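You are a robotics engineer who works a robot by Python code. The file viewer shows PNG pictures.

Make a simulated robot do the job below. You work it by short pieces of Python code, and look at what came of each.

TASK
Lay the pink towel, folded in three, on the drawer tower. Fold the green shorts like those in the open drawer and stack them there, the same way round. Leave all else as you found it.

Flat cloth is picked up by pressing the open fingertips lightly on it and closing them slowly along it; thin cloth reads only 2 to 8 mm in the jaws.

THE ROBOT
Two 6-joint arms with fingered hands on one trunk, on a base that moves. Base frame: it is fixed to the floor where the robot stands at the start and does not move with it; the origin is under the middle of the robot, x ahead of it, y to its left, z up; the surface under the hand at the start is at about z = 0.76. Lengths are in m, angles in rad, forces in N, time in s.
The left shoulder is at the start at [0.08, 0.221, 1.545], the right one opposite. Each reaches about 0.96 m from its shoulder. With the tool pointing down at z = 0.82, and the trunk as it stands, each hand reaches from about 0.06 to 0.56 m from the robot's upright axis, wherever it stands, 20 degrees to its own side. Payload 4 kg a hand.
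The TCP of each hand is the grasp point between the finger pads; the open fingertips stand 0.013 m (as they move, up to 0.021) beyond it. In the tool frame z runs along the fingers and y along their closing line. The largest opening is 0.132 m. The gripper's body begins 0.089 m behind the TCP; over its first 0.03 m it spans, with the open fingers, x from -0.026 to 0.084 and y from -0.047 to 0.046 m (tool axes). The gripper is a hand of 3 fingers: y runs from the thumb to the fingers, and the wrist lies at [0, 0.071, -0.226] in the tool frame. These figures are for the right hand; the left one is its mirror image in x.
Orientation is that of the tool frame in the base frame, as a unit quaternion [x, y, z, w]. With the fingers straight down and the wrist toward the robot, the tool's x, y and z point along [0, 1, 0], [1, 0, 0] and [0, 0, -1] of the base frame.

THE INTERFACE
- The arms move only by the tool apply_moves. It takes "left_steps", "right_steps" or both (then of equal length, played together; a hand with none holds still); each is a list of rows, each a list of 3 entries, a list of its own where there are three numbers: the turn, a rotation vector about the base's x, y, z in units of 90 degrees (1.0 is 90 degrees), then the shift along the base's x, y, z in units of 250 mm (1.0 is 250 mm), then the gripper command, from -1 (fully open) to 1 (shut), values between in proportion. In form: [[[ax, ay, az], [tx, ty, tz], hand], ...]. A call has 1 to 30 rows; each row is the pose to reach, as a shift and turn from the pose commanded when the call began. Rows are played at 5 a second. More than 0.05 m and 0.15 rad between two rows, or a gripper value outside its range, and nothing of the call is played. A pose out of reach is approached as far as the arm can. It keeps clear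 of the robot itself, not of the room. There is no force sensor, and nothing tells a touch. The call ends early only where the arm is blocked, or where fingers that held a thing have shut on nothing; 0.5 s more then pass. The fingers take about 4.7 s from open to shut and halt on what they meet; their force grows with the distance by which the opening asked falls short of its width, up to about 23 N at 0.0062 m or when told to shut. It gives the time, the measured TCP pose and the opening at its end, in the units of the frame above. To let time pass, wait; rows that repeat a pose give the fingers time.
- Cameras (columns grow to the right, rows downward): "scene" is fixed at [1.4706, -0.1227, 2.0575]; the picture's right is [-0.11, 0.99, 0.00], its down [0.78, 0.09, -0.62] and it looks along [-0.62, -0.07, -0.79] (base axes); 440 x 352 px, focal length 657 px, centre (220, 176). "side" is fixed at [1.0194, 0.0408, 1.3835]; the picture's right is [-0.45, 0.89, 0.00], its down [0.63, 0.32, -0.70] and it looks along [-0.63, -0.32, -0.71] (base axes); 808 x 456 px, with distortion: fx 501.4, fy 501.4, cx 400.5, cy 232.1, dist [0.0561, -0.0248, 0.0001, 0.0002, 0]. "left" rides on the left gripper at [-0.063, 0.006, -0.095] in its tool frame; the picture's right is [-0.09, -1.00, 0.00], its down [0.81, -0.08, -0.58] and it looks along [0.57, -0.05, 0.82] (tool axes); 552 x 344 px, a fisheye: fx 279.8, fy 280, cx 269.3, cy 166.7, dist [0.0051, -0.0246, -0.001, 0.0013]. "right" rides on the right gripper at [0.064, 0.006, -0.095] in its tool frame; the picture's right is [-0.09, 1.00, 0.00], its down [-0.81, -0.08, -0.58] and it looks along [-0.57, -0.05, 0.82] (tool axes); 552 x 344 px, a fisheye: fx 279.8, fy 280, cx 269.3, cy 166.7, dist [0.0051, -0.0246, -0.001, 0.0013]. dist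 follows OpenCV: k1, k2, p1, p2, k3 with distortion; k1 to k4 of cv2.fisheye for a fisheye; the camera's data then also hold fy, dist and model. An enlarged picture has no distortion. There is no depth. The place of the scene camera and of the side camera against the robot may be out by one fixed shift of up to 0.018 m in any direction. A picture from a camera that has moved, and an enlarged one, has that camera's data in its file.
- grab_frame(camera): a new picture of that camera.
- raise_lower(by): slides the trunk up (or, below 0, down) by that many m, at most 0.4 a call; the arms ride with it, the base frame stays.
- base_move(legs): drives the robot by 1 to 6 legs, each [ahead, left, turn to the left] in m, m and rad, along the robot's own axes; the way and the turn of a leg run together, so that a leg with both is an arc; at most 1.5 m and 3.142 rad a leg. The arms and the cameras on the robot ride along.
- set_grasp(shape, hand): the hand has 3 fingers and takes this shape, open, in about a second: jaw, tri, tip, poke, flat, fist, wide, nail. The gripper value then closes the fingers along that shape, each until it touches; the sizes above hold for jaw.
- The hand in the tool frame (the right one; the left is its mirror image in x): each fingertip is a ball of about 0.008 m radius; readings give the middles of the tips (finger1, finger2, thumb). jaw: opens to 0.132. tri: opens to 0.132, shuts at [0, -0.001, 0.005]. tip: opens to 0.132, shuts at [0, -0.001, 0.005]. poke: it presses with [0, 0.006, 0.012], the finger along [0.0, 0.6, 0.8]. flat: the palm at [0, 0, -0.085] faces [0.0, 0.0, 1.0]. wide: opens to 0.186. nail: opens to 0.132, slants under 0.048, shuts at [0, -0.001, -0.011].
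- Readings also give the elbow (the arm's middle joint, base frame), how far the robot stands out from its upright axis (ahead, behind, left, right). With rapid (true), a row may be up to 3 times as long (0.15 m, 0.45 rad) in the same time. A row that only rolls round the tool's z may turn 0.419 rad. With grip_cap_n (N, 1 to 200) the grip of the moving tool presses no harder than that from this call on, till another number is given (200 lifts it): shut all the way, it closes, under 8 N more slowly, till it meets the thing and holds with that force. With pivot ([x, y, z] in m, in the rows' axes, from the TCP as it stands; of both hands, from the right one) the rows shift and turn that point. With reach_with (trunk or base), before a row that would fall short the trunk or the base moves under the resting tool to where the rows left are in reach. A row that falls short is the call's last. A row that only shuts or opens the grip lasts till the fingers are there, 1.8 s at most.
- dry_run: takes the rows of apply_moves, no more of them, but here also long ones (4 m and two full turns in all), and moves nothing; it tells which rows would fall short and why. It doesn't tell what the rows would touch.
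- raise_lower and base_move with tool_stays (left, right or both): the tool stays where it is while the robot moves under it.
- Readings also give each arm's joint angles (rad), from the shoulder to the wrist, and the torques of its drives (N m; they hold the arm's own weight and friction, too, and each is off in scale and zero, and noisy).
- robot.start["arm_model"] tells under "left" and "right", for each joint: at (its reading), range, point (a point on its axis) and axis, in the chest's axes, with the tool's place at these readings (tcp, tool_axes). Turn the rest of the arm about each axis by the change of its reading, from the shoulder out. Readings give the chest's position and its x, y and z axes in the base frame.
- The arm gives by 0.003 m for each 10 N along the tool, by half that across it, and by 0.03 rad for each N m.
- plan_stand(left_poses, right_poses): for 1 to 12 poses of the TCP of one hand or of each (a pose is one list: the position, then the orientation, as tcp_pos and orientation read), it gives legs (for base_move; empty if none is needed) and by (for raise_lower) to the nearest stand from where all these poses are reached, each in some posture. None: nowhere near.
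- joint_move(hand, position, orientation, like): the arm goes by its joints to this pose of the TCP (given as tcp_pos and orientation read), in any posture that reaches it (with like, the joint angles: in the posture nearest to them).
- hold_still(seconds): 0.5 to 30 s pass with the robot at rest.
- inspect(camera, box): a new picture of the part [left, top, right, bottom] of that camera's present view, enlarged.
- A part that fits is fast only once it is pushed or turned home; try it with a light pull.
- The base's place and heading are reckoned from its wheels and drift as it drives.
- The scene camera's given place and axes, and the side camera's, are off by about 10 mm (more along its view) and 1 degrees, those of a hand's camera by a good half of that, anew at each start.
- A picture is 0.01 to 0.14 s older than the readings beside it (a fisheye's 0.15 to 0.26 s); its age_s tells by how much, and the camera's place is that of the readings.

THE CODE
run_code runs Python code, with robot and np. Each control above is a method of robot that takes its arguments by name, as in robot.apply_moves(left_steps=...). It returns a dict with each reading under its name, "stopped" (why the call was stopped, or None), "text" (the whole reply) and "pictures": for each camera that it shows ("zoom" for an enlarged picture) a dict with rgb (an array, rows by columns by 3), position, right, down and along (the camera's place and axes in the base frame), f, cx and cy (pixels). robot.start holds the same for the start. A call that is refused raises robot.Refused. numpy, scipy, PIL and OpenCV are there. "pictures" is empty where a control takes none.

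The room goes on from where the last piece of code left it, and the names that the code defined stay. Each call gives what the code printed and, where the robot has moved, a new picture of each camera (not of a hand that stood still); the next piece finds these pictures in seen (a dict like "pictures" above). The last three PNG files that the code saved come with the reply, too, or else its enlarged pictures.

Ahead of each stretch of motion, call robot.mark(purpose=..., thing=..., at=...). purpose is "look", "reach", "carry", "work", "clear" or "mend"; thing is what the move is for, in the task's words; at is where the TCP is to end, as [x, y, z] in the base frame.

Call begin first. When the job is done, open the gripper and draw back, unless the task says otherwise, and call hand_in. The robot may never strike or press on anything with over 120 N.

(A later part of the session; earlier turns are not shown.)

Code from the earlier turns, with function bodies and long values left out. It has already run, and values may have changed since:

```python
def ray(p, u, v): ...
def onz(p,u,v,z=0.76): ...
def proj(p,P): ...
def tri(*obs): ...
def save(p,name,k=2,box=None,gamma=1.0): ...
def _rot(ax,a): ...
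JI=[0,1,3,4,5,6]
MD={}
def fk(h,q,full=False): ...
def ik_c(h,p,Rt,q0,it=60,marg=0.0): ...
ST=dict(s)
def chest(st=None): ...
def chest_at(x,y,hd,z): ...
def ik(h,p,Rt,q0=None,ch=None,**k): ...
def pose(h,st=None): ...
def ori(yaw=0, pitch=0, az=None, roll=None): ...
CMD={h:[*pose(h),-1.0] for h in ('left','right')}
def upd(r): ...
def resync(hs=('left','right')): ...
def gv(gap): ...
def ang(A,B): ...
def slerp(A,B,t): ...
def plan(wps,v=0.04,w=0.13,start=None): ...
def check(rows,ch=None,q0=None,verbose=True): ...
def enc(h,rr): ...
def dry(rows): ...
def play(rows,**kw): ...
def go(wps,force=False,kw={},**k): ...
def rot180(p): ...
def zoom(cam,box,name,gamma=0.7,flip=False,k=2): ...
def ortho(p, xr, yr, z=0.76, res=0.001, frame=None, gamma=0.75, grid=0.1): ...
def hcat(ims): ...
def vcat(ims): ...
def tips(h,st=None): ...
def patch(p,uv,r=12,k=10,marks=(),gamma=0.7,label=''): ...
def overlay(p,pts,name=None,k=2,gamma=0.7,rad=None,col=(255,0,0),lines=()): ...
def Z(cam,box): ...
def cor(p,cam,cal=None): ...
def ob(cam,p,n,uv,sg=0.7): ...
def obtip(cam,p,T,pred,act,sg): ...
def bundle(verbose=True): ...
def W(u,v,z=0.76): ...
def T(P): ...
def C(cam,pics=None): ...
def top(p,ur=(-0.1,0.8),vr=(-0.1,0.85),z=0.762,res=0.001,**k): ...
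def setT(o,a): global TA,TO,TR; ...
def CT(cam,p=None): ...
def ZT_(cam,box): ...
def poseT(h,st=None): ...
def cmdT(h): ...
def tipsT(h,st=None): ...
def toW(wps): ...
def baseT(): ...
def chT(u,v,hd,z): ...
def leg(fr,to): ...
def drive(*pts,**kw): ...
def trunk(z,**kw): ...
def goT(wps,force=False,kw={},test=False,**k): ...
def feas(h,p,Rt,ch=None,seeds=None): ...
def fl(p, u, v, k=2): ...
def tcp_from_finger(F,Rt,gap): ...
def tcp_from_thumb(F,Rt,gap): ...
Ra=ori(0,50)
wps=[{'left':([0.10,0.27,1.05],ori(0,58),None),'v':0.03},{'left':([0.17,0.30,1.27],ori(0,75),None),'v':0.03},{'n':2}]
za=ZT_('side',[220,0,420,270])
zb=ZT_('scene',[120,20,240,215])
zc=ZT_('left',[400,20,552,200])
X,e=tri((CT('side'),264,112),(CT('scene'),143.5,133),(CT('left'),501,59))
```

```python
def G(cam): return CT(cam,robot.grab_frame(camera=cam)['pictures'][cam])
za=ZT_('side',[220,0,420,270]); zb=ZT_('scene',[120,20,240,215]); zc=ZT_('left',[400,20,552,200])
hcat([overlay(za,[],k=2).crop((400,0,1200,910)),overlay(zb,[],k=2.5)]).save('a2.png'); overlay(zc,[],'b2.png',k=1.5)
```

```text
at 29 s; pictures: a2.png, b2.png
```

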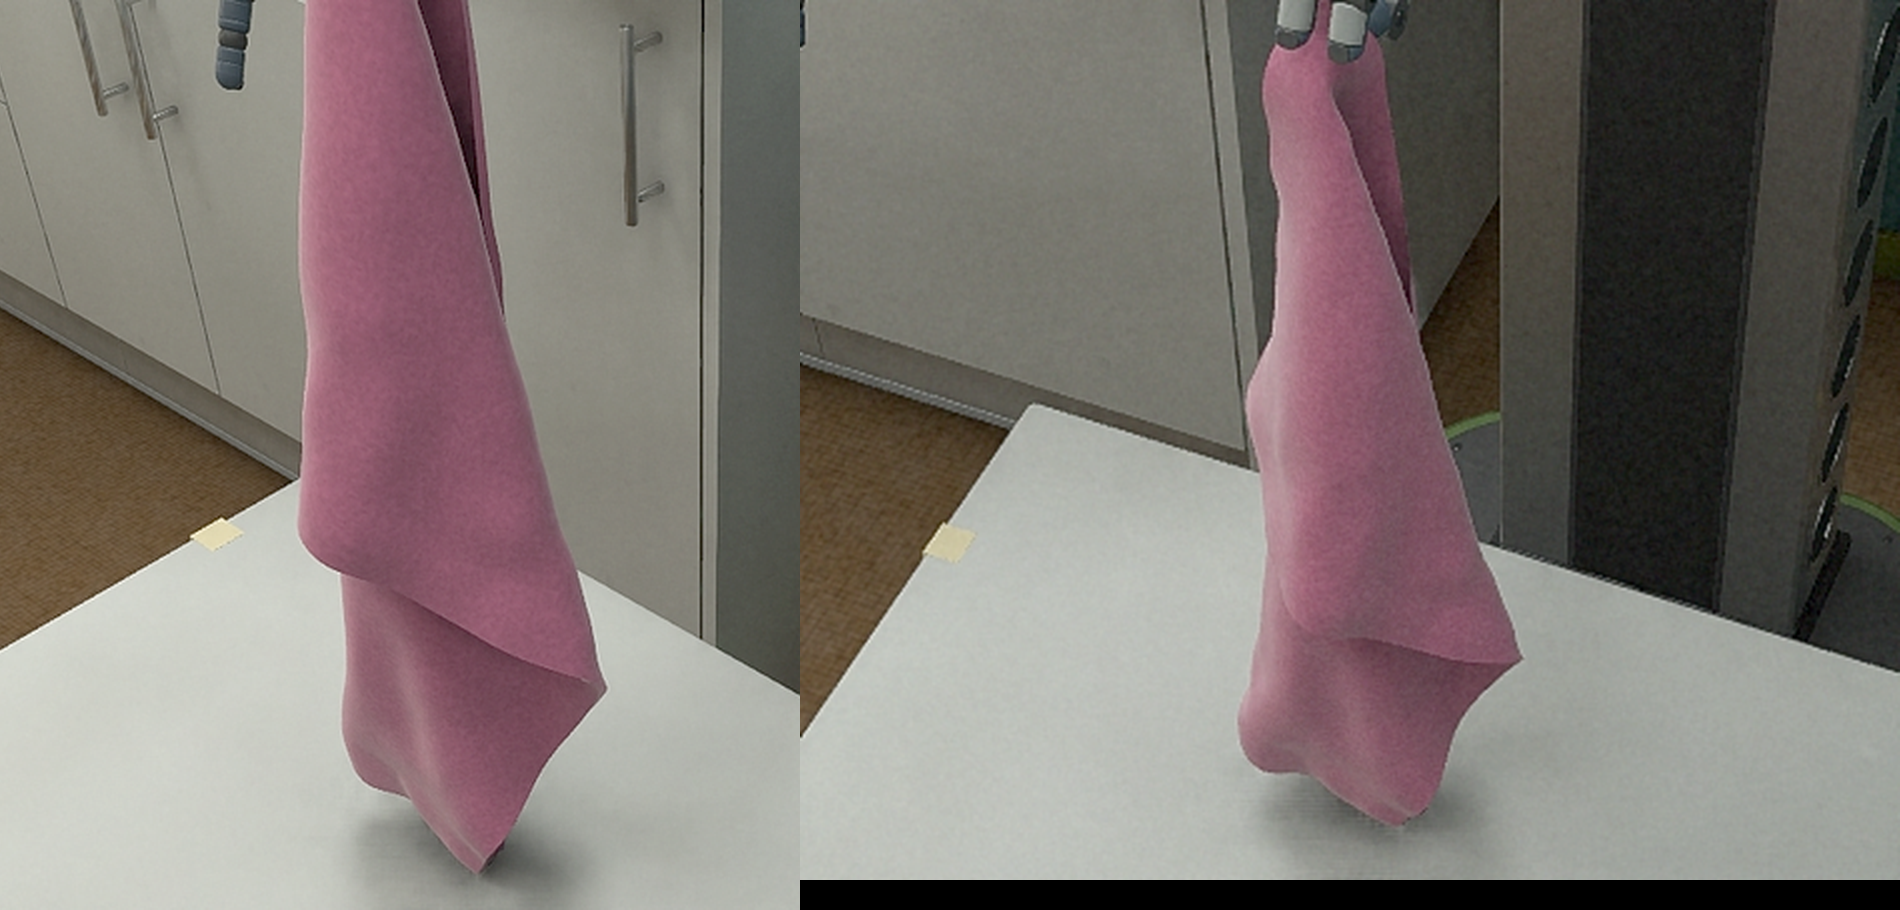

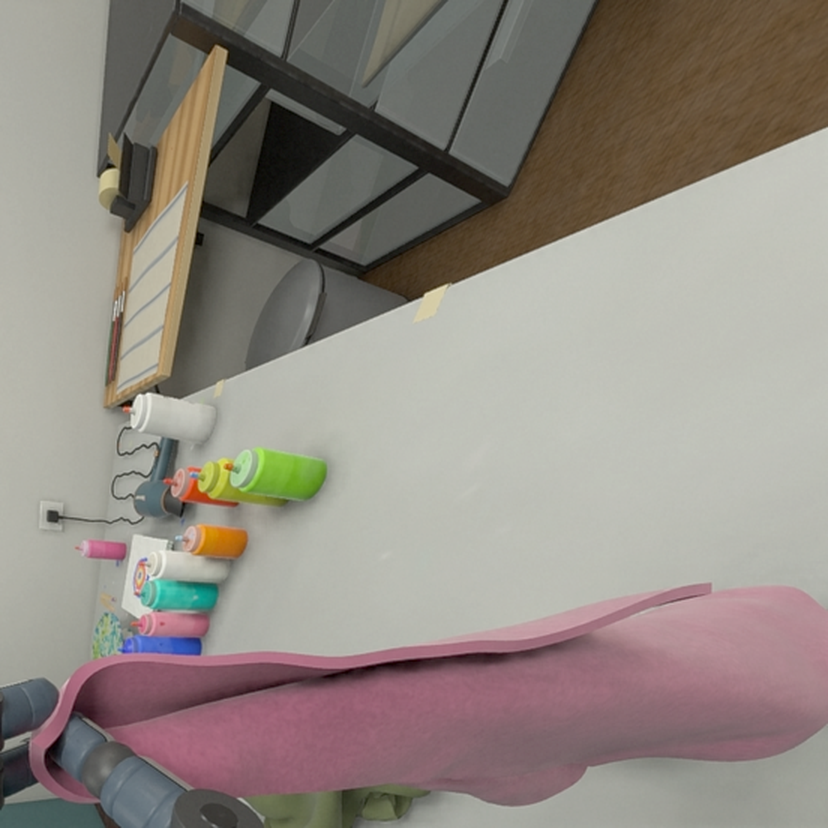

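```python
def pinkmask(a):
    a=a.astype(int); return (a[...,0]>a[...,1]*1.35+3)&(a[...,2]>a[...,1]*1.08)&(a[...,0]>40)
for i in range(14):
    r=robot.grab_frame(camera='side'); m=pinkmask(r['pictures']['side']['rgb'][:280,230:420]); ys,xs=np.nonzero(m[150:]); 
    print(r.get('time'),xs.mean().round(1),ys.mean().round(1),ys.max(),end=' | ')
za=ZT_('side',[220,0,420,270]); zb=ZT_('scene',[120,20,240,215]); zc=ZT_('left',[400,20,552,200])
hcat([overlay(za,[],k=2).crop((400,0,1200,910)),overlay(zb,[],k=2.5)]).save('a3.png'); overlay(zc,[],'b3.png',k=1.5)
```

```text
None 105.6 42.2 107 | None 105.6 42.2 107 | None 105.5 42.3 107 | None 105.5 42.1 107 | None 105.5 42.3 107 | None 105.6 42.2 107 | None 105.5 42.1 106 | None 105.5 42.2 107 | None 105.6 42.1 106 | None 105.6 42.2 107 | None 105.6 42.3 107 | None 105.6 42.1 106 | None 105.6 42.2 107 | None 105.6 42.3 107 |
at 29 s; pictures: a3.png, b3.png
```

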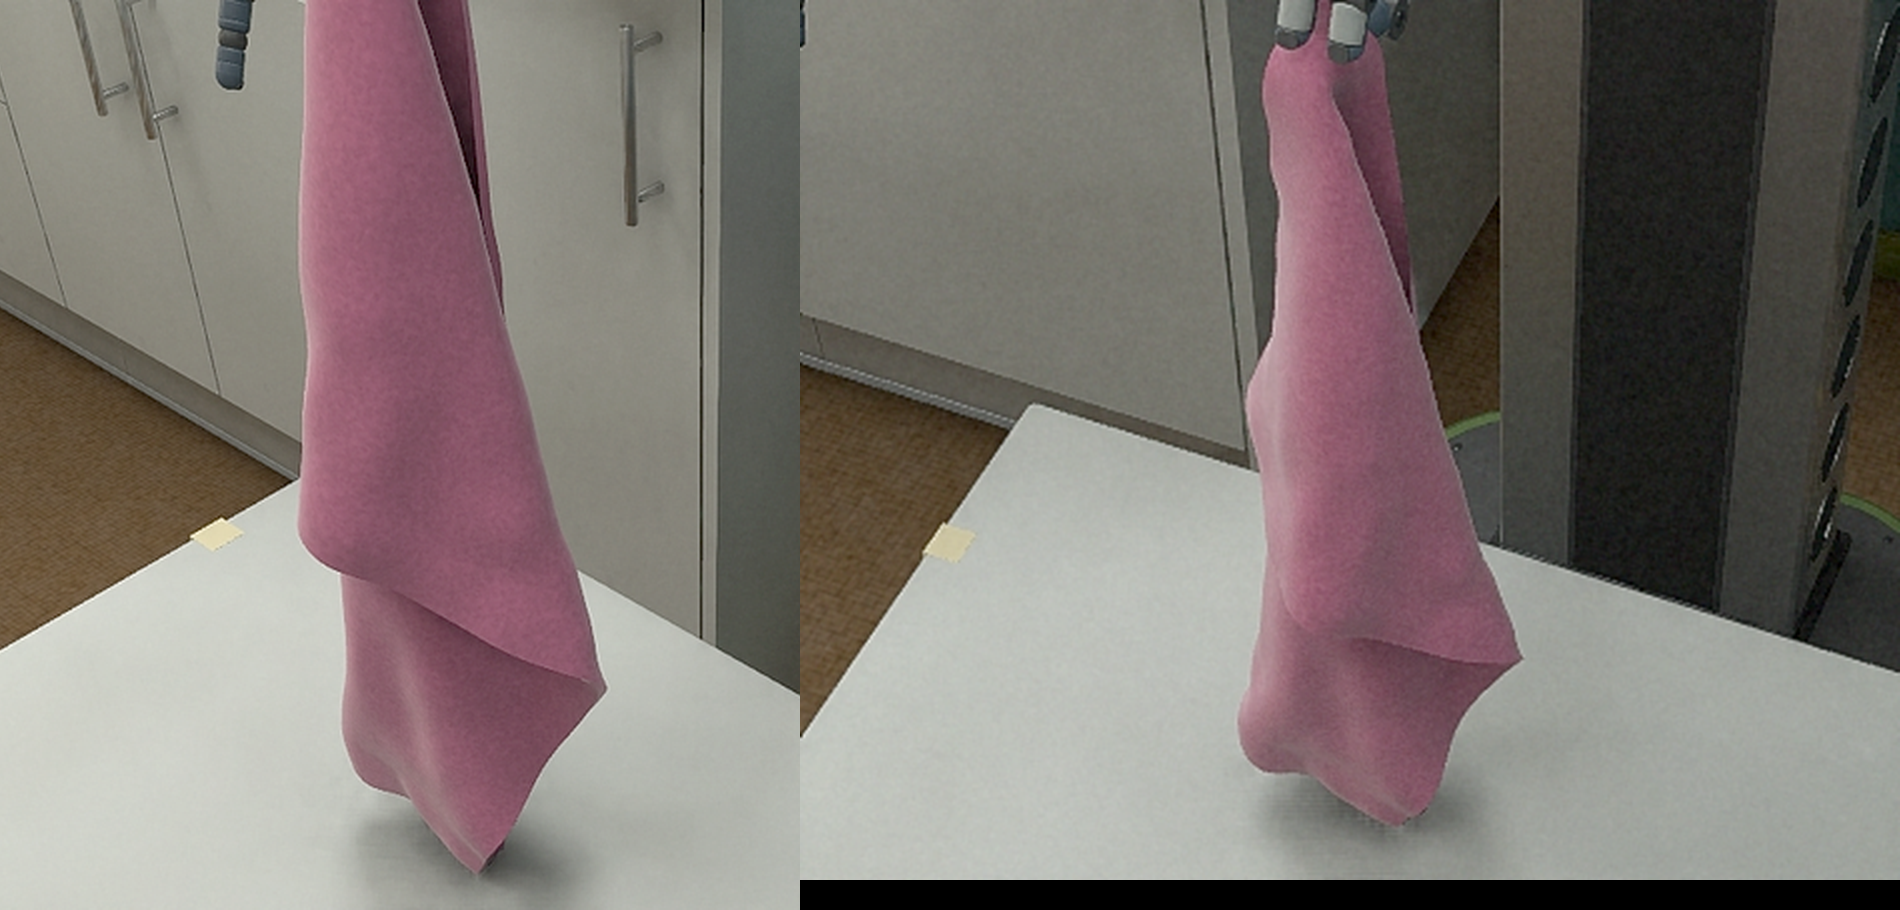

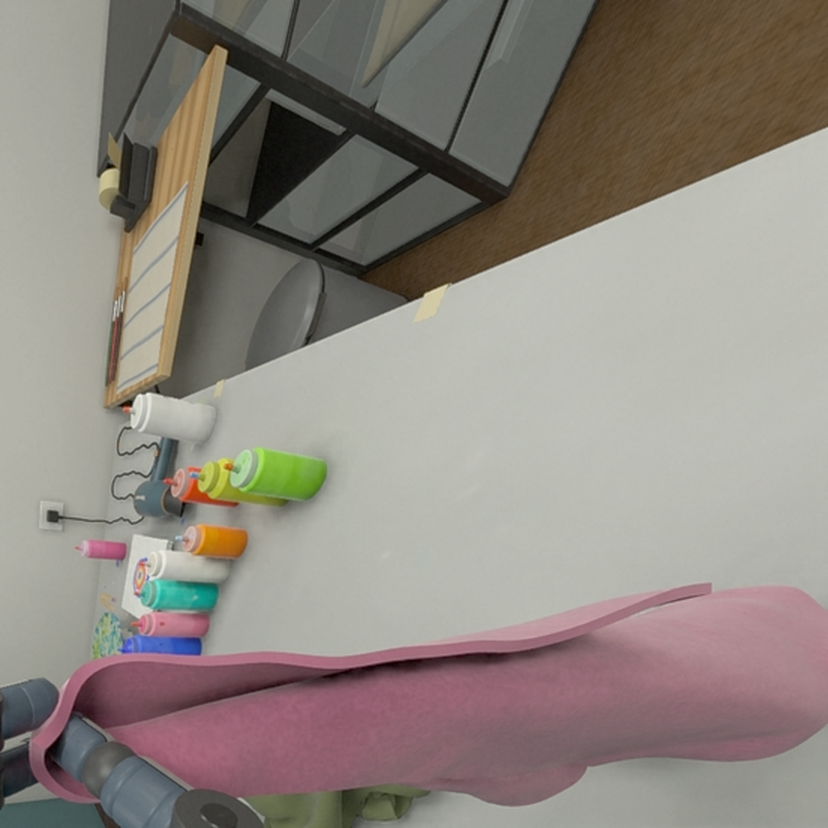

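```python
print(tri((zc,711/1.5,587/1.5),(zb,452/2.5,380/2.5)))
o,d=ray(zc,711/1.5,587/1.5); pl=poseT('left')[0]
pts=[o+d*t for t in np.arange(0.2,0.4,0.02)]
for p in pts: print(p,round(np.linalg.norm(p-pl),3),proj(zb,p)*2.5+[800,0],proj(za,p)*2-[400,0])
print('low',tri((za,(480+400)/2,873/2),(zb,(1400-800)/2.5,826/2.5)))
print('side pt',tri((za,(606+400)/2,688/2),(zb,(1521-800)/2.5,658/2.5)))
print('bulge',tri((za,(310+400)/2,545/2),(zb,(1295-800)/2.5,610/2.5)))
for pit in (60,75,90):
    print(pit,feas('right',[0.06,0.25,1.0],ori(-90,pit,0)),feas('right',[0.13,0.25,1.0],ori(-90,pit,0)))
```

```text
(array([0.1512, 0.2373, 1.0219]), [0.0008, 0.0008])
[0.129  0.2373 1.1018] 0.183 [1262.7506  230.0671] [382.6493  81.6067]
[0.1343 0.2375 1.0825] 0.2 [1260.8958  267.2164] [379.303  134.1283]
[0.1396 0.2376 1.0632] 0.217 [1259.0734  303.7183] [376.0621 184.9954]
[0.1449 0.2378 1.0439] 0.235 [1257.2824  339.5895] [372.9218 234.2847]
[0.1501 0.2379 1.0246] 0.253 [1255.522   374.8463] [369.8774 282.0687]
[0.1554 0.2381 1.0053] 0.271 [1253.7916  409.5042] [366.9245 328.4153]
[0.1607 0.2383 0.986 ] 0.29 [1252.0904  443.5785] [364.0592 373.3884]
[0.166  0.2384 0.9668] 0.308 [1250.4175  477.0837] [361.2775 417.048 ]
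[0.1713 0.2386 0.9475] 0.327 [1248.7723  510.034 ] [358.5759 459.451 ]
[0.1765 0.2387 0.9282] 0.346 [1247.1542  542.4431] [355.9509 500.6509]
low (array([0.2103, 0.3335, 0.7744]), [0.0005, 0.0005])
side pt (array([0.172 , 0.3867, 0.8994]), [0.0001, 0.0001])
bulge (array([0.2416, 0.297 , 0.9723]), [0.002, 0.002])
60 (True, np.float64(0.6), array([-0.87, -0.55,  0.  ,  1.96, -0.38, -0.25,  2.33])) (True, np.float64(0.68), array([-0.62, -0.42,  0.  ,  1.88,  0.45, -0.32,  1.44]))
75 (True, np.float64(0.61), array([-0.98, -0.54,  0.  ,  1.78,  1.16,  0.28,  0.66])) (True, np.float64(0.1), array([-0.69, -0.42,  0.  ,  1.72,  2.76, -0.08, -1.02]))
90 (False, np.float64(0.0), array([-1.42, -0.52,  0.  ,  1.23,  2.86, -1.06, -2.08])) (False, np.float64(0.0), array([-0.73, -0.36,  0.  ,  1.47,  2.86, -0.47, -1.63]))
at 29 s; pictures: none, as the robot has not moved
```

```python
for az in (-10,0,15,30):
    for pit in (60,70,80):
        Rr=ori(-90+az,pit,az); p=np.array([0.165,0.24,1.035])
        a=feas('right',p-0.07*Rr[:,2],Rr); b=feas('right',p,Rr,seeds=[a[2]]); print(az,pit,a[0],a[2][[4,5,6]],b[0],b[2][[4,5,6]])
```

```text
-10 60 True [-0.46 -0.54  2.43] True [-0.1  -0.42  2.04]
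-10 70 True [-1.03 -0.43  2.9 ] True [-0.64 -0.22  2.47]
-10 80 True [1.48 0.46 0.29] True [1.26 0.2  0.46]
0 60 True [ 0.24 -0.47  1.67] True [ 0.56 -0.48  1.32]
0 70 True [-0.01 -0.17  1.81] True [ 0.84 -0.25  0.93]
0 80 False [ 2.86 -0.52 -2.19] True [ 2.07 -0.16 -0.41]
15 60 True [ 0.98 -0.85  0.81] True [ 1.01 -0.84  0.76]
15 70 True [ 1.28 -0.71  0.38] True [ 1.28 -0.72  0.39]
15 80 True [ 1.68 -0.67 -0.13] True [ 1.62 -0.68 -0.06]
30 60 True [ 1.15 -1.36  0.55] True [ 1.14 -1.23  0.54]
30 70 True [ 1.31 -1.31  0.24] True [ 1.32 -1.17  0.26]
30 80 True [ 1.49 -1.31 -0.06] True [ 1.51 -1.15 -0.04]
at 29 s; pictures: none, as the robot has not moved
```

```python
Rr=ori(-75,75,15); pC=np.array([0.168,0.238,1.035])
robot.mark(purpose='reach',thing='pink towel',at=W(*pC).tolist())
wps=[{'right':([0.02,0.05,1.03],ori(-30,60,22),gv(0.08))},{'right':(pC-0.08*Rr[:,2],Rr,gv(0.045))}]
r=goT(wps)
zr=ZT_('right',[170,20,390,240]); zc=ZT_('left',[400,20,552,200])
hcat([overlay(zr,[[0.1512,0.2373,1.0219]],k=1.5),overlay(zc,[[0.1512,0.2373,1.0219]],k=1.5)]).save('a4.png')
```

```text
right 13 rows; bad [] 0 maxjump 0.26 margin 0.06 q [-0.28 -0.6   0.    1.98  1.48 -0.69  0.13]
right [ 0.2894 -0.6015  1.0093] err [-0.1529 -0.2199 -0.0464] 1.107 gap 0.0914 t 30.7
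 T right [ 0.0015 -0.0335  1.0093] tips [[0.0403, -0.038, 1.0455], [0.039, -0.0594, 1.0343], [-0.0285, -0.0152, 0.972]]
at 31 s; pictures: scene, right, side, a4.png
```

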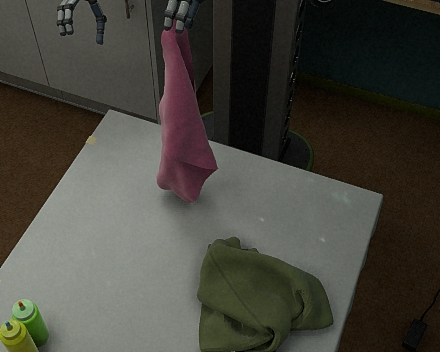

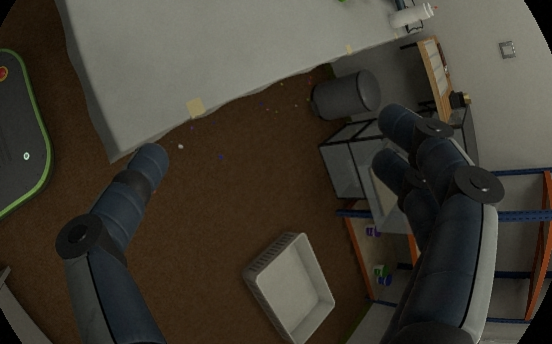

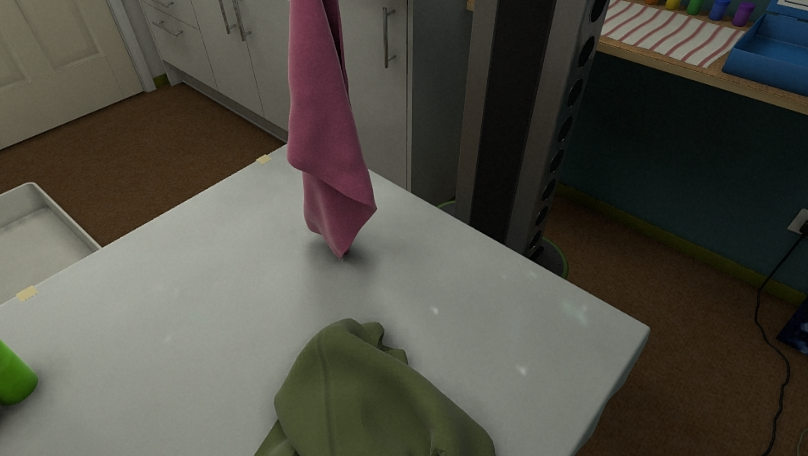

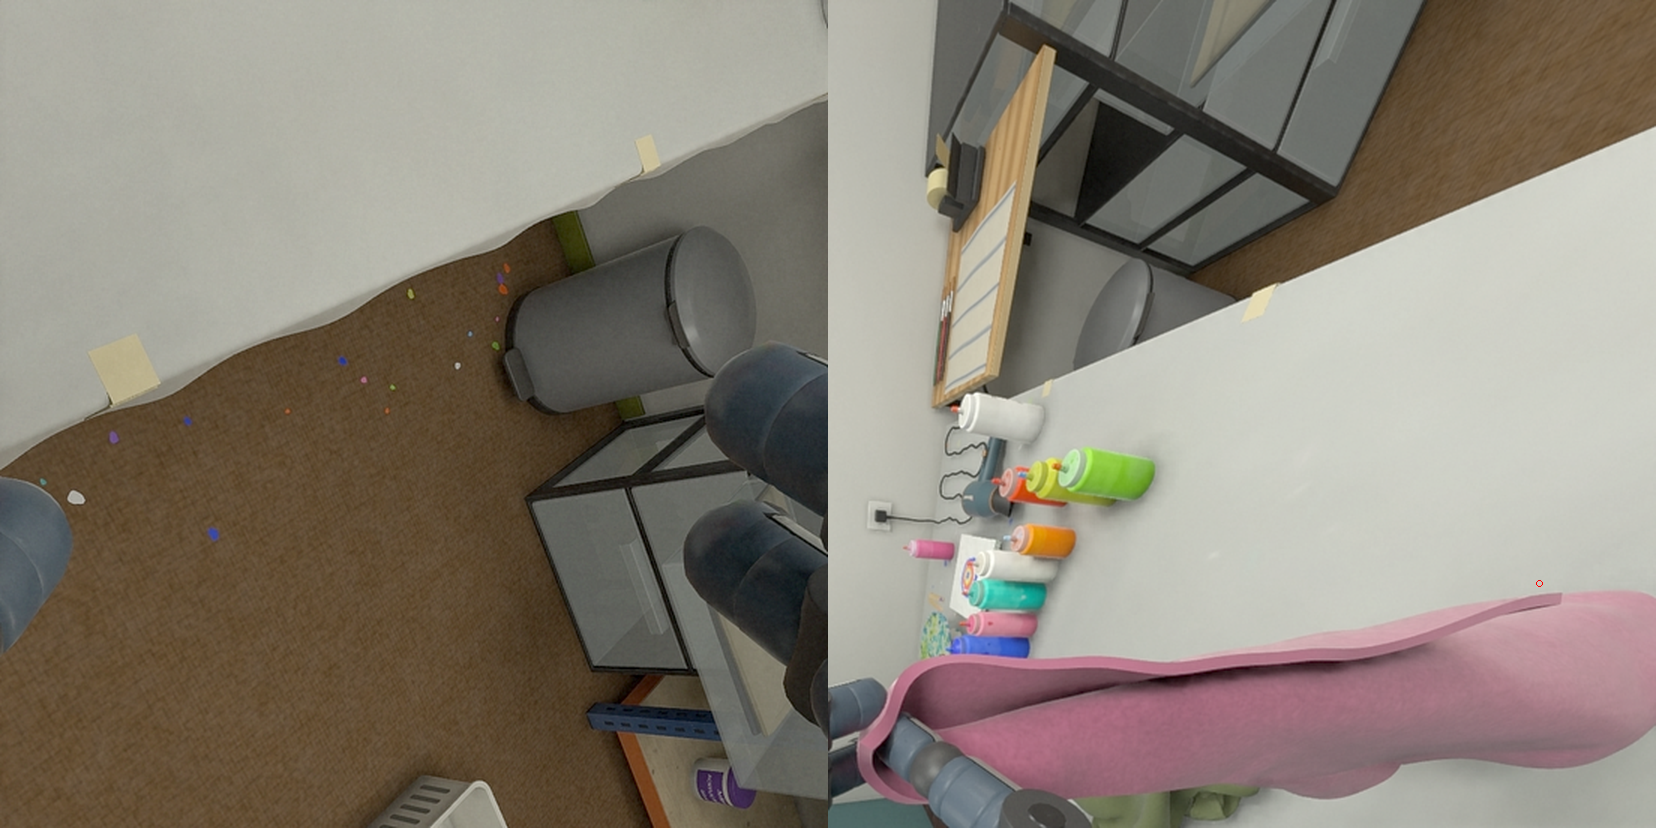

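```python
print(r['text']); print(r['stopped'])
```

```text
time: 30.7
left_tcp_pos: [0.5377, -0.3233, 1.2692]
left_orientation: [0.631, 0.484, 0.37, 0.48]
left_finger_gap: 0.0
left_shape: jaw
left_fingertips: [[-0.0127, 0.008, 0.005], [0.0117, 0.0082, 0.006], [0.0004, -0.0042, 0.0039]]
left_joint angles: [-0.742, -0.026, 0.0, 2.433, -0.421, -1.908, 0.496]
left_joint torques: [1.04, 6.01, -0.03, 4.68, -0.21, 0.63, 0.1]
left_elbow: [0.206, -0.055, 1.169]
right_tcp_pos: [0.2894, -0.6015, 1.0093]
right_orientation: [0.758, 0.471, 0.408, 0.191]
right_finger_gap: 0.0914
right_shape: jaw
right_fingertips: [[0.0117, 0.0516, 0.0062], [-0.0125, 0.0502, 0.0056], [0.0003, -0.051, 0.0051]]
right_joint angles: [0.969, -0.463, 0.0, 2.142, 0.407, -1.95, -0.843]
right_joint torques: [0.18, -0.16, -2.06, 9.56, 0.64, -0.51, -0.01]
right_elbow: [0.032, -0.332, 1.192]
right hand out of reach, approached as far as the arm can: row 5 (row 5: the arm would meet the robot's body; short by 0.024 m and 0.087 rad)
right joints allow a turn about the tool's z of: [0.0, 0.0]
trunk travel left (down, up): [-0.797, 0.043]
robot x, y, heading: [0.0572, -0.2214, -0.264]
stands out: [0.51, 0.29, 0.32, 0.46]
chest position: [0.0576, -0.2249, 1.5446]
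chest axes: [[0.9665, -0.2567, -0.001], [0.2567, 0.9665, 0.0005], [0.0009, -0.0008, 1.0]]
None
at 31 s; pictures: none, as the robot has not moved
```

```python
resync(['right']); CMD['right'][2]=gv(0.0914)
def dry(rows,quiet=False):
    n=len(next(iter(rows.values())))
    idx=list(range(n)) if n<=30 else sorted(set(np.linspace(0,n-1,30).round().astype(int)))
    r=robot.dry_run(**{h+'_steps':enc(h,[rr[i] for i in idx]) for h,rr in rows.items()})
    ok='every row is in reach' in r['text']
    if not quiet or not ok: print('DRY:',' / '.join(l for l in r['text'].split('\n') if 'fingertips' not in l))
    return ok
def play(rows,**kw):
    n=len(next(iter(rows.values()))); k=int(np.ceil(n/30)); sz=int(np.ceil(n/k)); r=None
    for a in range(0,n,sz):
        r=robot.apply_moves(**{h+'_steps':enc(h,rr[a:a+sz]) for h,rr in rows.items()},**kw); upd(r)
        for h,rr in rows.items():
            e=rr[a:a+sz][-1]; CMD[h]=[e[0].copy(),e[1].copy(),e[2]]
        short=any(np.linalg.norm(pose(h)[0]-CMD[h][0])>0.012 for h in rows)
        if r['stopped'] or 'out of reach' in r['text'] or short:
            print('STOPPED',r['stopped']); print(r['text']); resync(rows.keys()); r['bad']=True; break
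    for h in rows:
        p,Rt=poseT(h); print(h,p,'err',(p-cmdT(h)[0]).round(4),round(ang(Rt,cmdT(h)[1]),3),'gap',ST[h+'_finger_gap'],'t',ST['time'],'tips(tool)',ST[h+'_fingertips'])
    return r
def goT(wps,force=False,kw={},test=False,**k):
    rows=plan(toW(wps),**k); ok,_=check(rows); ok2=dry(rows,quiet=not test)
    if test: return rows
    if ok2 or force: return play(rows,**kw)
    print('not played')
for az,pit in ((15,75),(25,75),(15,62)):
    Rr=ori(-90+az,pit,az)
    goT([{'right':([0.09,0.08,1.03],ori(-45,68,22),gv(0.06))},{'right':(pC-0.06*Rr[:,2],Rr,gv(0.045))},{'right':(pC,Rr,None)}],test=True)
```

```text
right 11 rows; bad [] 0 maxjump 0.29 margin 0.06 q [-0.27 -0.38  0.    1.8   1.44 -0.7   0.17]
DRY: right hand would fall short: row 1, 2, 3, 4, 5, 6, 7, 8, 9, 10, 11 (row 1: the arm would meet the robot's body; short by 0.029 m and 0.122 rad; another posture of the arm reaches the last pose; with reach_with the robot looks for a place from which the rows are in reach)
right 11 rows; bad [] 0 maxjump 0.17 margin 0.06 q [-0.12 -0.34  0.    1.77  1.42 -1.02  0.13]
DRY: right hand would fall short: row 1, 2, 3, 4, 5, 6, 7, 8, 9, 10, 11 (row 1: the arm would meet the robot's body; short by 0.029 m and 0.122 rad; another posture of the arm reaches the last pose; with reach_with the robot looks for a place from which the rows are in reach)
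right 11 rows; bad [] 0 maxjump 0.25 margin 0.06 q [-0.27 -0.36  0.    1.92  1.06 -0.82  0.69]
DRY: right hand would fall short: row 1, 2, 3, 4, 5, 6, 7, 8, 9, 10, 11 (row 1: the arm would meet the robot's body; short by 0.029 m and 0.122 rad; another posture of the arm reaches the last pose; with reach_with the robot looks for a place from which the rows are in reach)
at 32 s; pictures: scene, side
```

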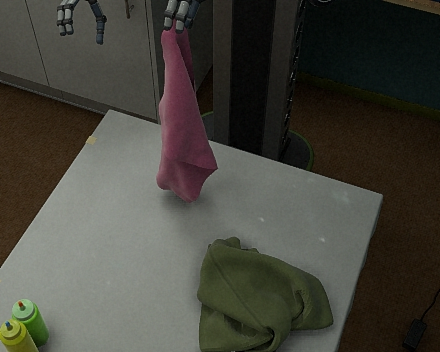

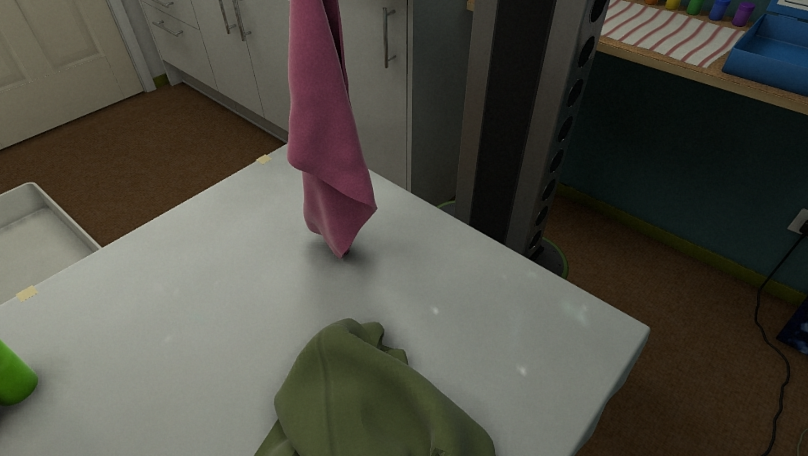

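```python
r0=robot.dry_run(right_steps=[[[0,0,0],[0,0,0],CMD['right'][2]]]); print(r0['text']); print(tips('right'))
for az,pit in ((15,75),(25,75),(15,62)):
    Rr=ori(-90+az,pit,az)
    goT([{'right':([0.09,0.0,1.02],ori(-25,62,20),gv(0.08))},{'right':([0.11,0.12,1.04],ori(-55,pit-3,20),gv(0.06))},{'right':(pC-0.06*Rr[:,2],Rr,gv(0.045))},{'right':(pC,Rr,None)}],test=True)
```

```text
every row is in reach
right fingertips at the last pose, as now bent (base frame): [[0.326, -0.617, 1.049], [0.321, -0.638, 1.039], [0.26, -0.574, 0.97]]
[[ 0.3258 -0.6157  1.0455]
 [ 0.3191 -0.6361  1.0343]
 [ 0.2651 -0.5761  0.972 ]]
right 13 rows; bad [] 0 maxjump 0.27 margin 0.09 q [-0.27 -0.38  0.    1.8   1.44 -0.7   0.17]
DRY: right hand would fall short: row 1, 2, 3, 4, 5, 6, 7, 8, 9, 10, 11, 12, 13 (row 1: the arm would meet the robot's body; short by 0.032 m and 0.087 rad; another posture of the arm reaches the last pose; with reach_with the robot looks for a place from which the rows are in reach)
right 13 rows; bad [] 0 maxjump 0.16 margin 0.09 q [-0.12 -0.34  0.    1.77  1.42 -1.02  0.13]
DRY: right hand would fall short: row 1, 2, 3, 4, 5, 6, 7, 8, 9, 10, 11, 12, 13 (row 1: the arm would meet the robot's body; short by 0.032 m and 0.087 rad; another posture of the arm reaches the last pose; with reach_with the robot looks for a place from which the rows are in reach)
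right 13 rows; bad [] 0 maxjump 0.24 margin 0.09 q [-0.27 -0.36  0.    1.92  1.06 -0.82  0.69]
DRY: right hand would fall short: row 1, 2, 3, 4, 5, 6, 7, 8, 9, 10, 11, 12, 13 (row 1: the arm would meet the robot's body; short by 0.032 m and 0.087 rad; another posture of the arm reaches the last pose; with reach_with the robot looks for a place from which the rows are in reach)
at 32 s; pictures: scene, side
```

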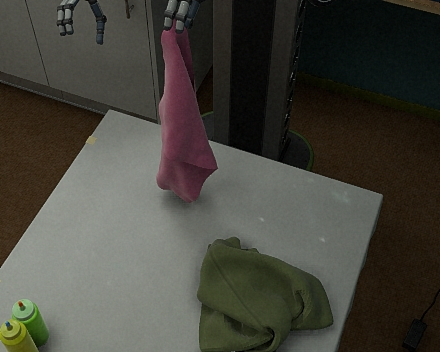

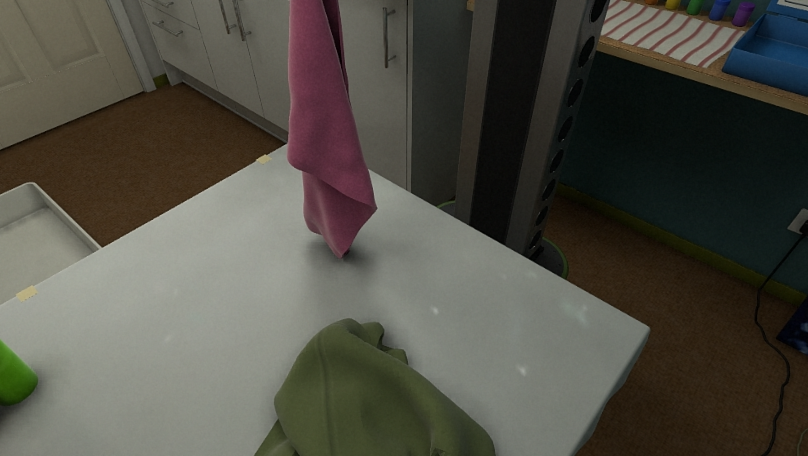

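```python
def qpath(rows,h):
    q=np.array(ST[h+'_joint angles']); out=[]
    for p,Rt,g in rows[h]:
        q,ep,er=ik(h,p,Rt,q); pts=fk(h,q,True)[2]; out.append((q.copy(),pts[2]))
    return out
rows=plan(toW([{'right':([0.09,0.0,1.02],ori(-25,62,20),gv(0.08))},{'right':([0.11,0.12,1.04],ori(-55,72,20),gv(0.06))},{'right':(pC-0.06*Rr[:,2],Rr,gv(0.045))}]))
print(ST['right_joint angles'],fk('right',np.array(ST['right_joint angles']),True)[2][2])
for q,e in qpath(rows,'right'): print(q.round(2),e.round(3))
p,Rt=cmdT('right')
for d in ([0.03,0,0],[0,-0.03,0],[0,0,-0.03],[0.03,0.02,0]):
    rows=plan(toW([{'right':(p+d,Rt,None)}])); print(d,qpath(rows,'right')[-1],dry(rows))
```

```text
[0.969, -0.463, 0.0, 2.142, 0.407, -1.95, -0.843] [ 0.001  -0.109  -0.3522]
[ 0.87 -0.43  0.    2.1   0.51 -1.92 -0.68] [-0.001 -0.127 -0.357]
[ 0.79 -0.4   0.    2.06  0.61 -1.87 -0.55] [-0.001 -0.141 -0.36 ]
[ 0.71 -0.37  0.    2.02  0.7  -1.8  -0.43] [ 0.001 -0.154 -0.363]
[ 0.66 -0.4   0.    2.01  0.79 -1.77 -0.33] [-0.01  -0.152 -0.36 ]
[ 0.61 -0.42  0.    2.01  0.88 -1.71 -0.24] [-0.021 -0.151 -0.357]
[ 0.54 -0.45  0.    2.    0.98 -1.64 -0.16] [-0.034 -0.153 -0.354]
[ 0.46 -0.47  0.    1.99  1.07 -1.54 -0.09] [-0.046 -0.159 -0.351]
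[ 0.36 -0.49  0.    1.97  1.17 -1.43 -0.03] [-0.059 -0.168 -0.348]
[ 0.15 -0.53  0.    2.03  1.18 -1.22  0.19] [-0.077 -0.196 -0.343]
[-0.07 -0.53  0.    2.07  1.14 -1.01  0.44] [-0.081 -0.23  -0.342]
[-0.27 -0.51  0.    2.1   1.04 -0.83  0.73] [-0.068 -0.26  -0.345]
DRY: right hand would fall short: row 1 (row 1: the arm would meet the robot's body; short by 0.03 m and 0.0 rad; another posture of the arm reaches the last pose; with reach_with the robot looks for a place from which the rows are in reach)
[0.03, 0, 0] (array([ 0.854 , -0.4014,  0.    ,  2.0987,  0.4347, -1.9221, -0.7226]), array([ 0.0033, -0.135 , -0.3597])) False
DRY: every row is in reach
[0, -0.03, 0] (array([ 1.0318, -0.3825,  0.    ,  2.0857,  0.3923, -1.9986, -0.8945]), array([ 0.0229, -0.1292, -0.3617])) True
DRY: every row is in reach
[0, 0, -0.03] (array([ 0.9602, -0.4496,  0.    ,  2.0428,  0.3958, -1.8697, -0.8691]), array([ 0.0028, -0.1136, -0.3539])) True
DRY: right hand would fall short: row 1 (row 1: the arm would meet the robot's body; short by 0.036 m and 0.0 rad; no clear posture reaches the last pose from here; it does with the base 0.1 m ahead and 0.0 to the left; it does with the tool turned by [0.07, -0.244, 0.035] rad about the base axes; with reach_with the robot looks for a place from which the rows are in reach)
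[0.03, 0.02, 0] (array([ 0.7939, -0.4427,  0.    ,  2.1258,  0.4441, -1.8839, -0.6717]), array([-0.012 , -0.129 , -0.3548])) False
at 32 s; pictures: scene, side
```

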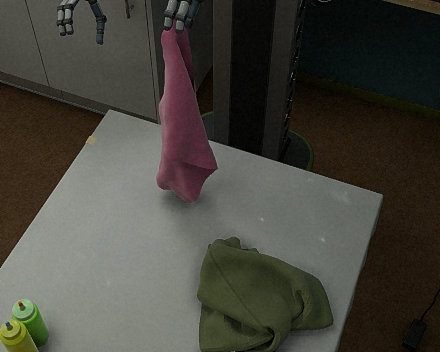

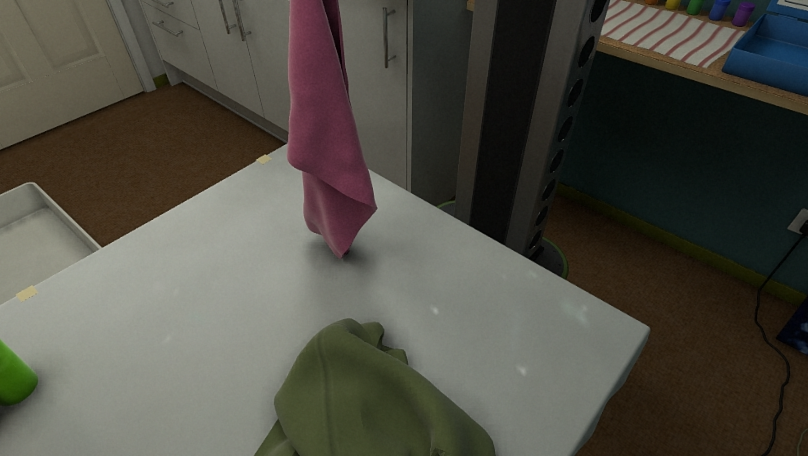

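```python
def elb_clear(e): return np.hypot(max(e[0]+0.055,0),max(abs(e[1])-0.12,0))
def check(rows,ch=None,q0=None,verbose=True):
    ok=True; out={}
    for h,rr in rows.items():
        q=np.array((q0 or {}).get(h,ST[h+'_joint angles'])); bad=[]; mj=0; mm=9; ec=9
        for i,(p,Rt,g) in enumerate(rr):
            q1,ep,er=ik(h,p,Rt,q,ch)
            if ep>0.003 or er>0.02: bad.append((i,round(ep,3),round(er,2)))
            mj=max(mj,np.abs(q1-q).max()); q=q1
            rg=MD[h]['rg']; mm=min(mm,np.minimum(q-rg[:,0],rg[:,1]-q)[JI].min()); ec=min(ec,elb_clear(fk(h,q,True)[2][2]))
        out[h]=q
        if verbose: print(h,len(rr),'rows; bad',[(a,float(b),float(c)) for a,b,c in bad[:4]],len(bad),'maxjump',round(mj,2),'margin',round(mm,2),'elbow',round(ec,3),'q',q.round(2))
        ok&=not bad
    return ok,out
Rr=ori(-75,75,15); pC=np.array([0.258,0.228,1.035])
wps=[{'right':([0.035,-0.06,1.005],cmdT('right')[1],None),'left':([0.177,0.299,1.27],None,None)},
     {'right':([0.14,-0.01,1.02],ori(-28,62,18),gv(0.075)),'left':([0.205,0.296,1.27],None,None)},
     {'right':([0.18,0.10,1.04],ori(-55,72,17),gv(0.055)),'left':([0.245,0.292,1.27],None,None)},
     {'right':(pC-0.08*Rr[:,2],Rr,gv(0.045)),'left':([0.26,0.29,1.27],None,None),'v':0.03}]
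robot.mark(purpose='reach',thing='pink towel',at=W(*pC).tolist())
r=goT(wps)
```

```text
left 13 rows; bad [] 0 maxjump 0.03 margin 0.11 elbow 0.176 q [-0.59  0.16  0.    2.2  -0.34 -1.82  0.42]
right 13 rows; bad [] 0 maxjump 0.18 margin 0.06 elbow 0.067 q [-0.13 -0.37  0.    1.85  1.38 -0.84  0.23]
left [0.2605 0.2892 1.2695] err [ 0.0005 -0.0008 -0.0005] 0.002 gap 0.0 t 34.7 tips(tool) [[-0.0127, 0.008, 0.005], [0.0117, 0.0082, 0.006], [0.0004, -0.0042, 0.0039]]
right [0.1827 0.2076 1.0552] err [-0.0007 -0.0004 -0.0005] 0.008 gap 0.0436 t 34.7 tips(tool) [[0.0122, 0.0299, 0.0055], [-0.0119, 0.0294, 0.0047], [0.0003, -0.0303, 0.0045]]
at 35 s; pictures: scene, right, left, side
```

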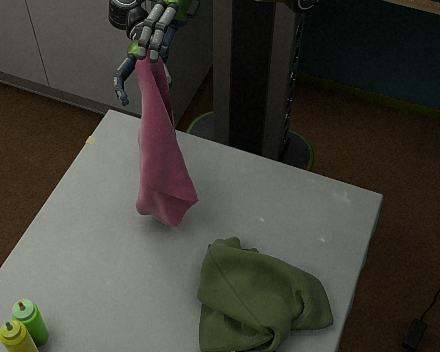

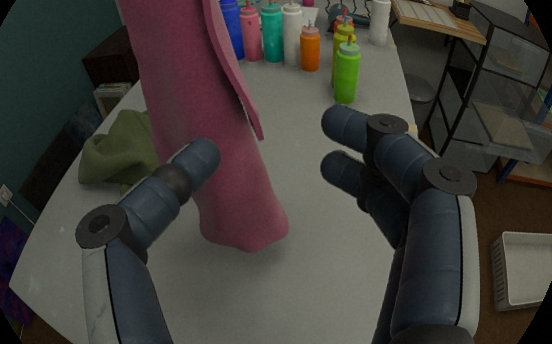

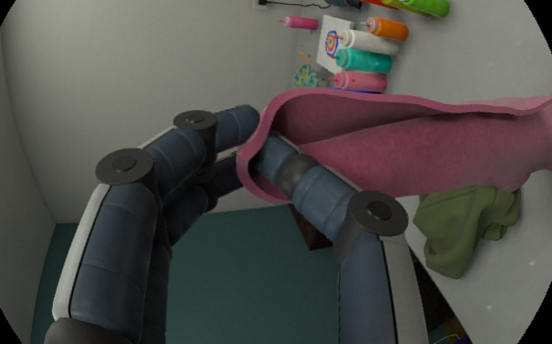

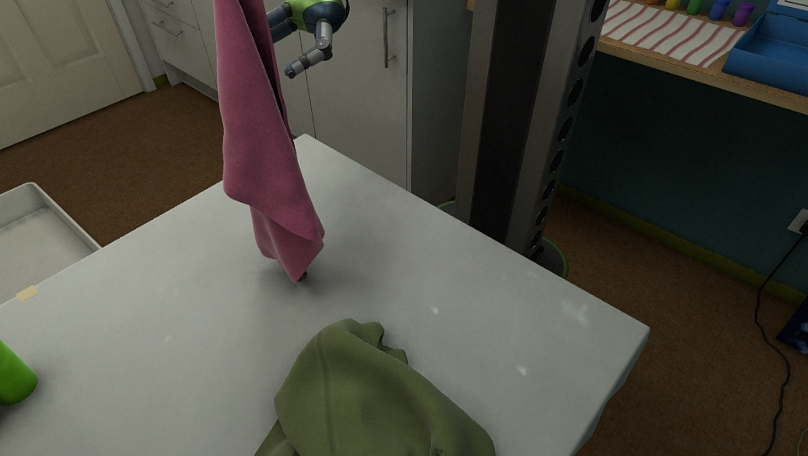

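```python
upd(robot.hold_still(seconds=2))
zr=ZT_('right',[170,20,350,200]); zc=ZT_('left',[420,20,552,180])
hcat([overlay(zr,[],k=1.5),overlay(zc,[],k=1.5)]).save('a5.png')
print(ST['time'])
```

```text
38.0
at 38 s; pictures: scene, side, a5.png
```

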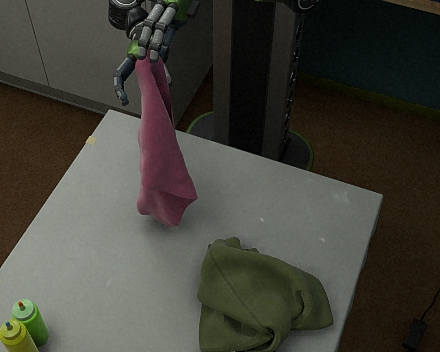

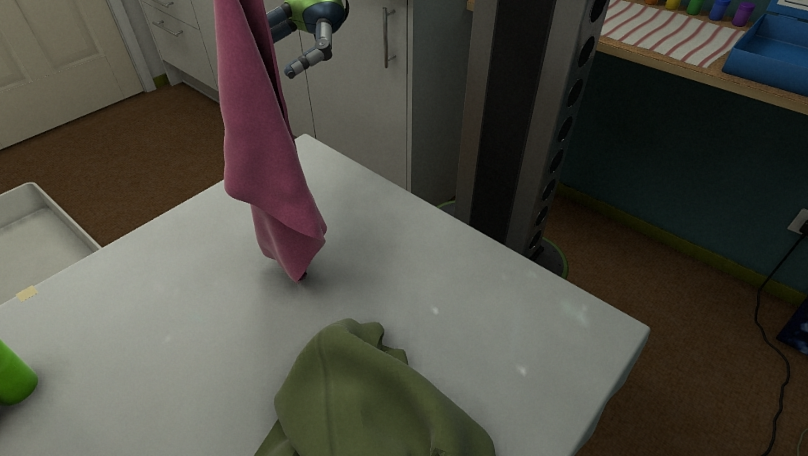

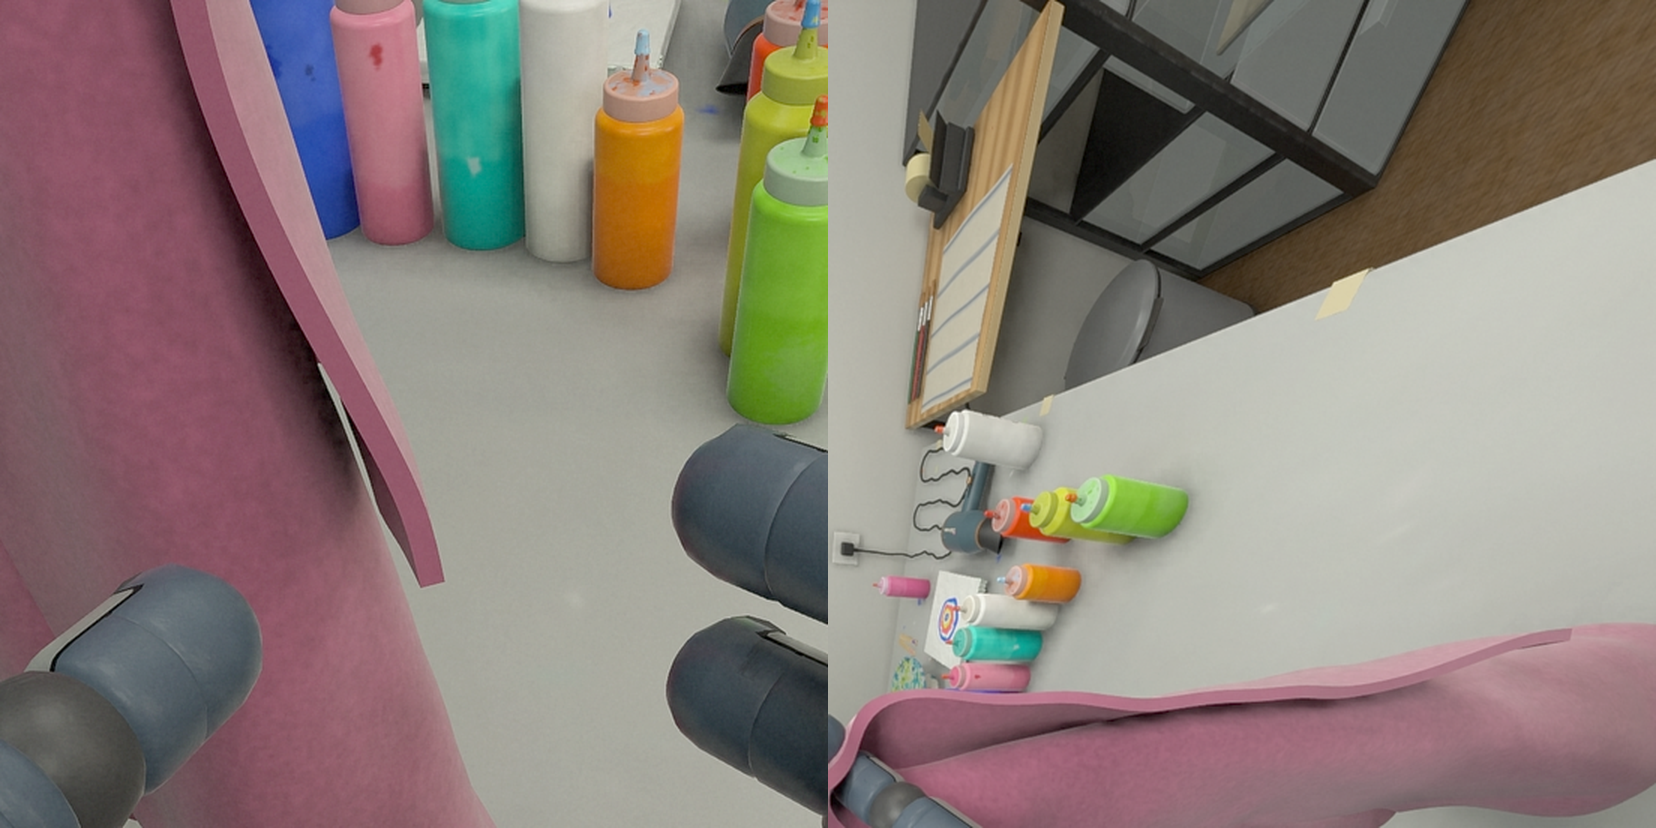

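```python
Cc,e=tri((zr,432/1.5,584/1.5),(zc,(1570-828)/1.5,634/1.5)); print(Cc,e,np.linalg.norm(Cc-poseT('left')[0]))
def match(p1,uv1,p2,poly2):
    poly2=np.array(poly2,float); best=None
    for i in range(len(poly2)-1):
        for t in np.linspace(0,1,25):
            q=poly2[i]*(1-t)+poly2[i+1]*t; X,e=tri((p1,*uv1),(p2,*q))
            o1,d1=ray(p1,*uv1); ee=np.linalg.norm(np.cross(X-o1,d1))
            if best is None or ee<best[1]: best=(X,ee)
    return best
polyL=(np.array([(1570,634),(1510,643),(1450,663),(1400,683),(1340,694),(1250,700),(1150,705),(1050,703)])-[828,0])/1.5
for q in [(415,520),(375,440),(320,335),(260,220),(215,100)]: print(q,match(zr,np.array(q)/1.5,zc,polyL))
print(zr['position'],zc['position'],tipsT('right'))
g=G('right'); gl=G('left')
hcat([overlay(g,[Cc],k=1.6),overlay(gl,[Cc],k=1.6)]).save('a6.png')
```

```text
[0.2364 0.2298 1.0072] [0.0016, 0.0016] 0.27001351542230223
(415, 520) (array([0.2318, 0.2295, 1.026 ]), np.float64(0.001527515248297057))
(375, 440) (array([0.2263, 0.2304, 1.0461]), np.float64(0.00022147547991897406))
(320, 335) (array([0.2361, 0.2396, 1.0556]), np.float64(2.7638507422092312e-05))
(260, 220) (array([0.2362, 0.2449, 1.072 ]), np.float64(2.415085791742045e-05))
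(215, 100) (array([0.3196, 0.2896, 1.0497]), np.float64(2.8166238566913864e-06))
[0.11   0.1833 1.143 ] [0.1655 0.2264 1.2951] [[0.1988 0.1809 1.0656]
 [0.1936 0.1794 1.0418]
 [0.1794 0.2379 1.0542]]
at 38 s; pictures: a6.png
```

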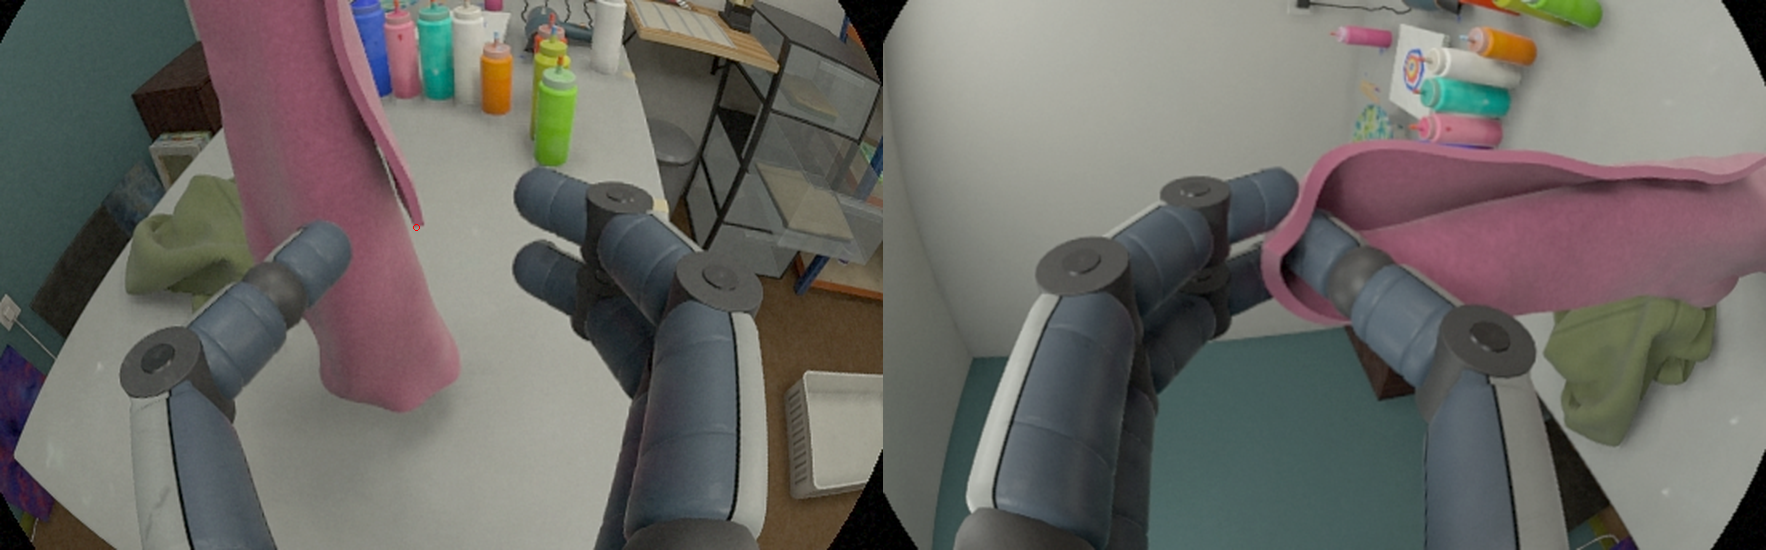

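```python
wps=[{'right':(tcp_from_thumb([0.215,0.245,1.030],Rr,0.038),Rr,gv(0.038)),'v':0.02},{'right':(tcp_from_thumb([0.251,0.247,1.025],Rr,0.038),Rr,None),'v':0.01}]
r=goT(wps)
zr=ZT_('right',[170,20,390,240]); zc=ZT_('left',[420,20,552,180])
hcat([overlay(zr,[],k=1.5),overlay(zc,[],k=1.5)]).save('a7.png')
```

```text
right 7 rows; bad [] 0 maxjump 0.06 margin 0.76 elbow 0.12 q [-0.14 -0.17  0.    1.6   1.43 -0.83  0.17]
right [0.255 0.219 1.026] err [-0.     -0.0001  0.0001] 0.007 gap 0.0393 t 39.9 tips(tool) [[0.0117, 0.0272, 0.0049], [-0.0113, 0.0264, 0.0049], [-0.0005, -0.0271, 0.0042]]
at 40 s; pictures: scene, right, side, a7.png
```

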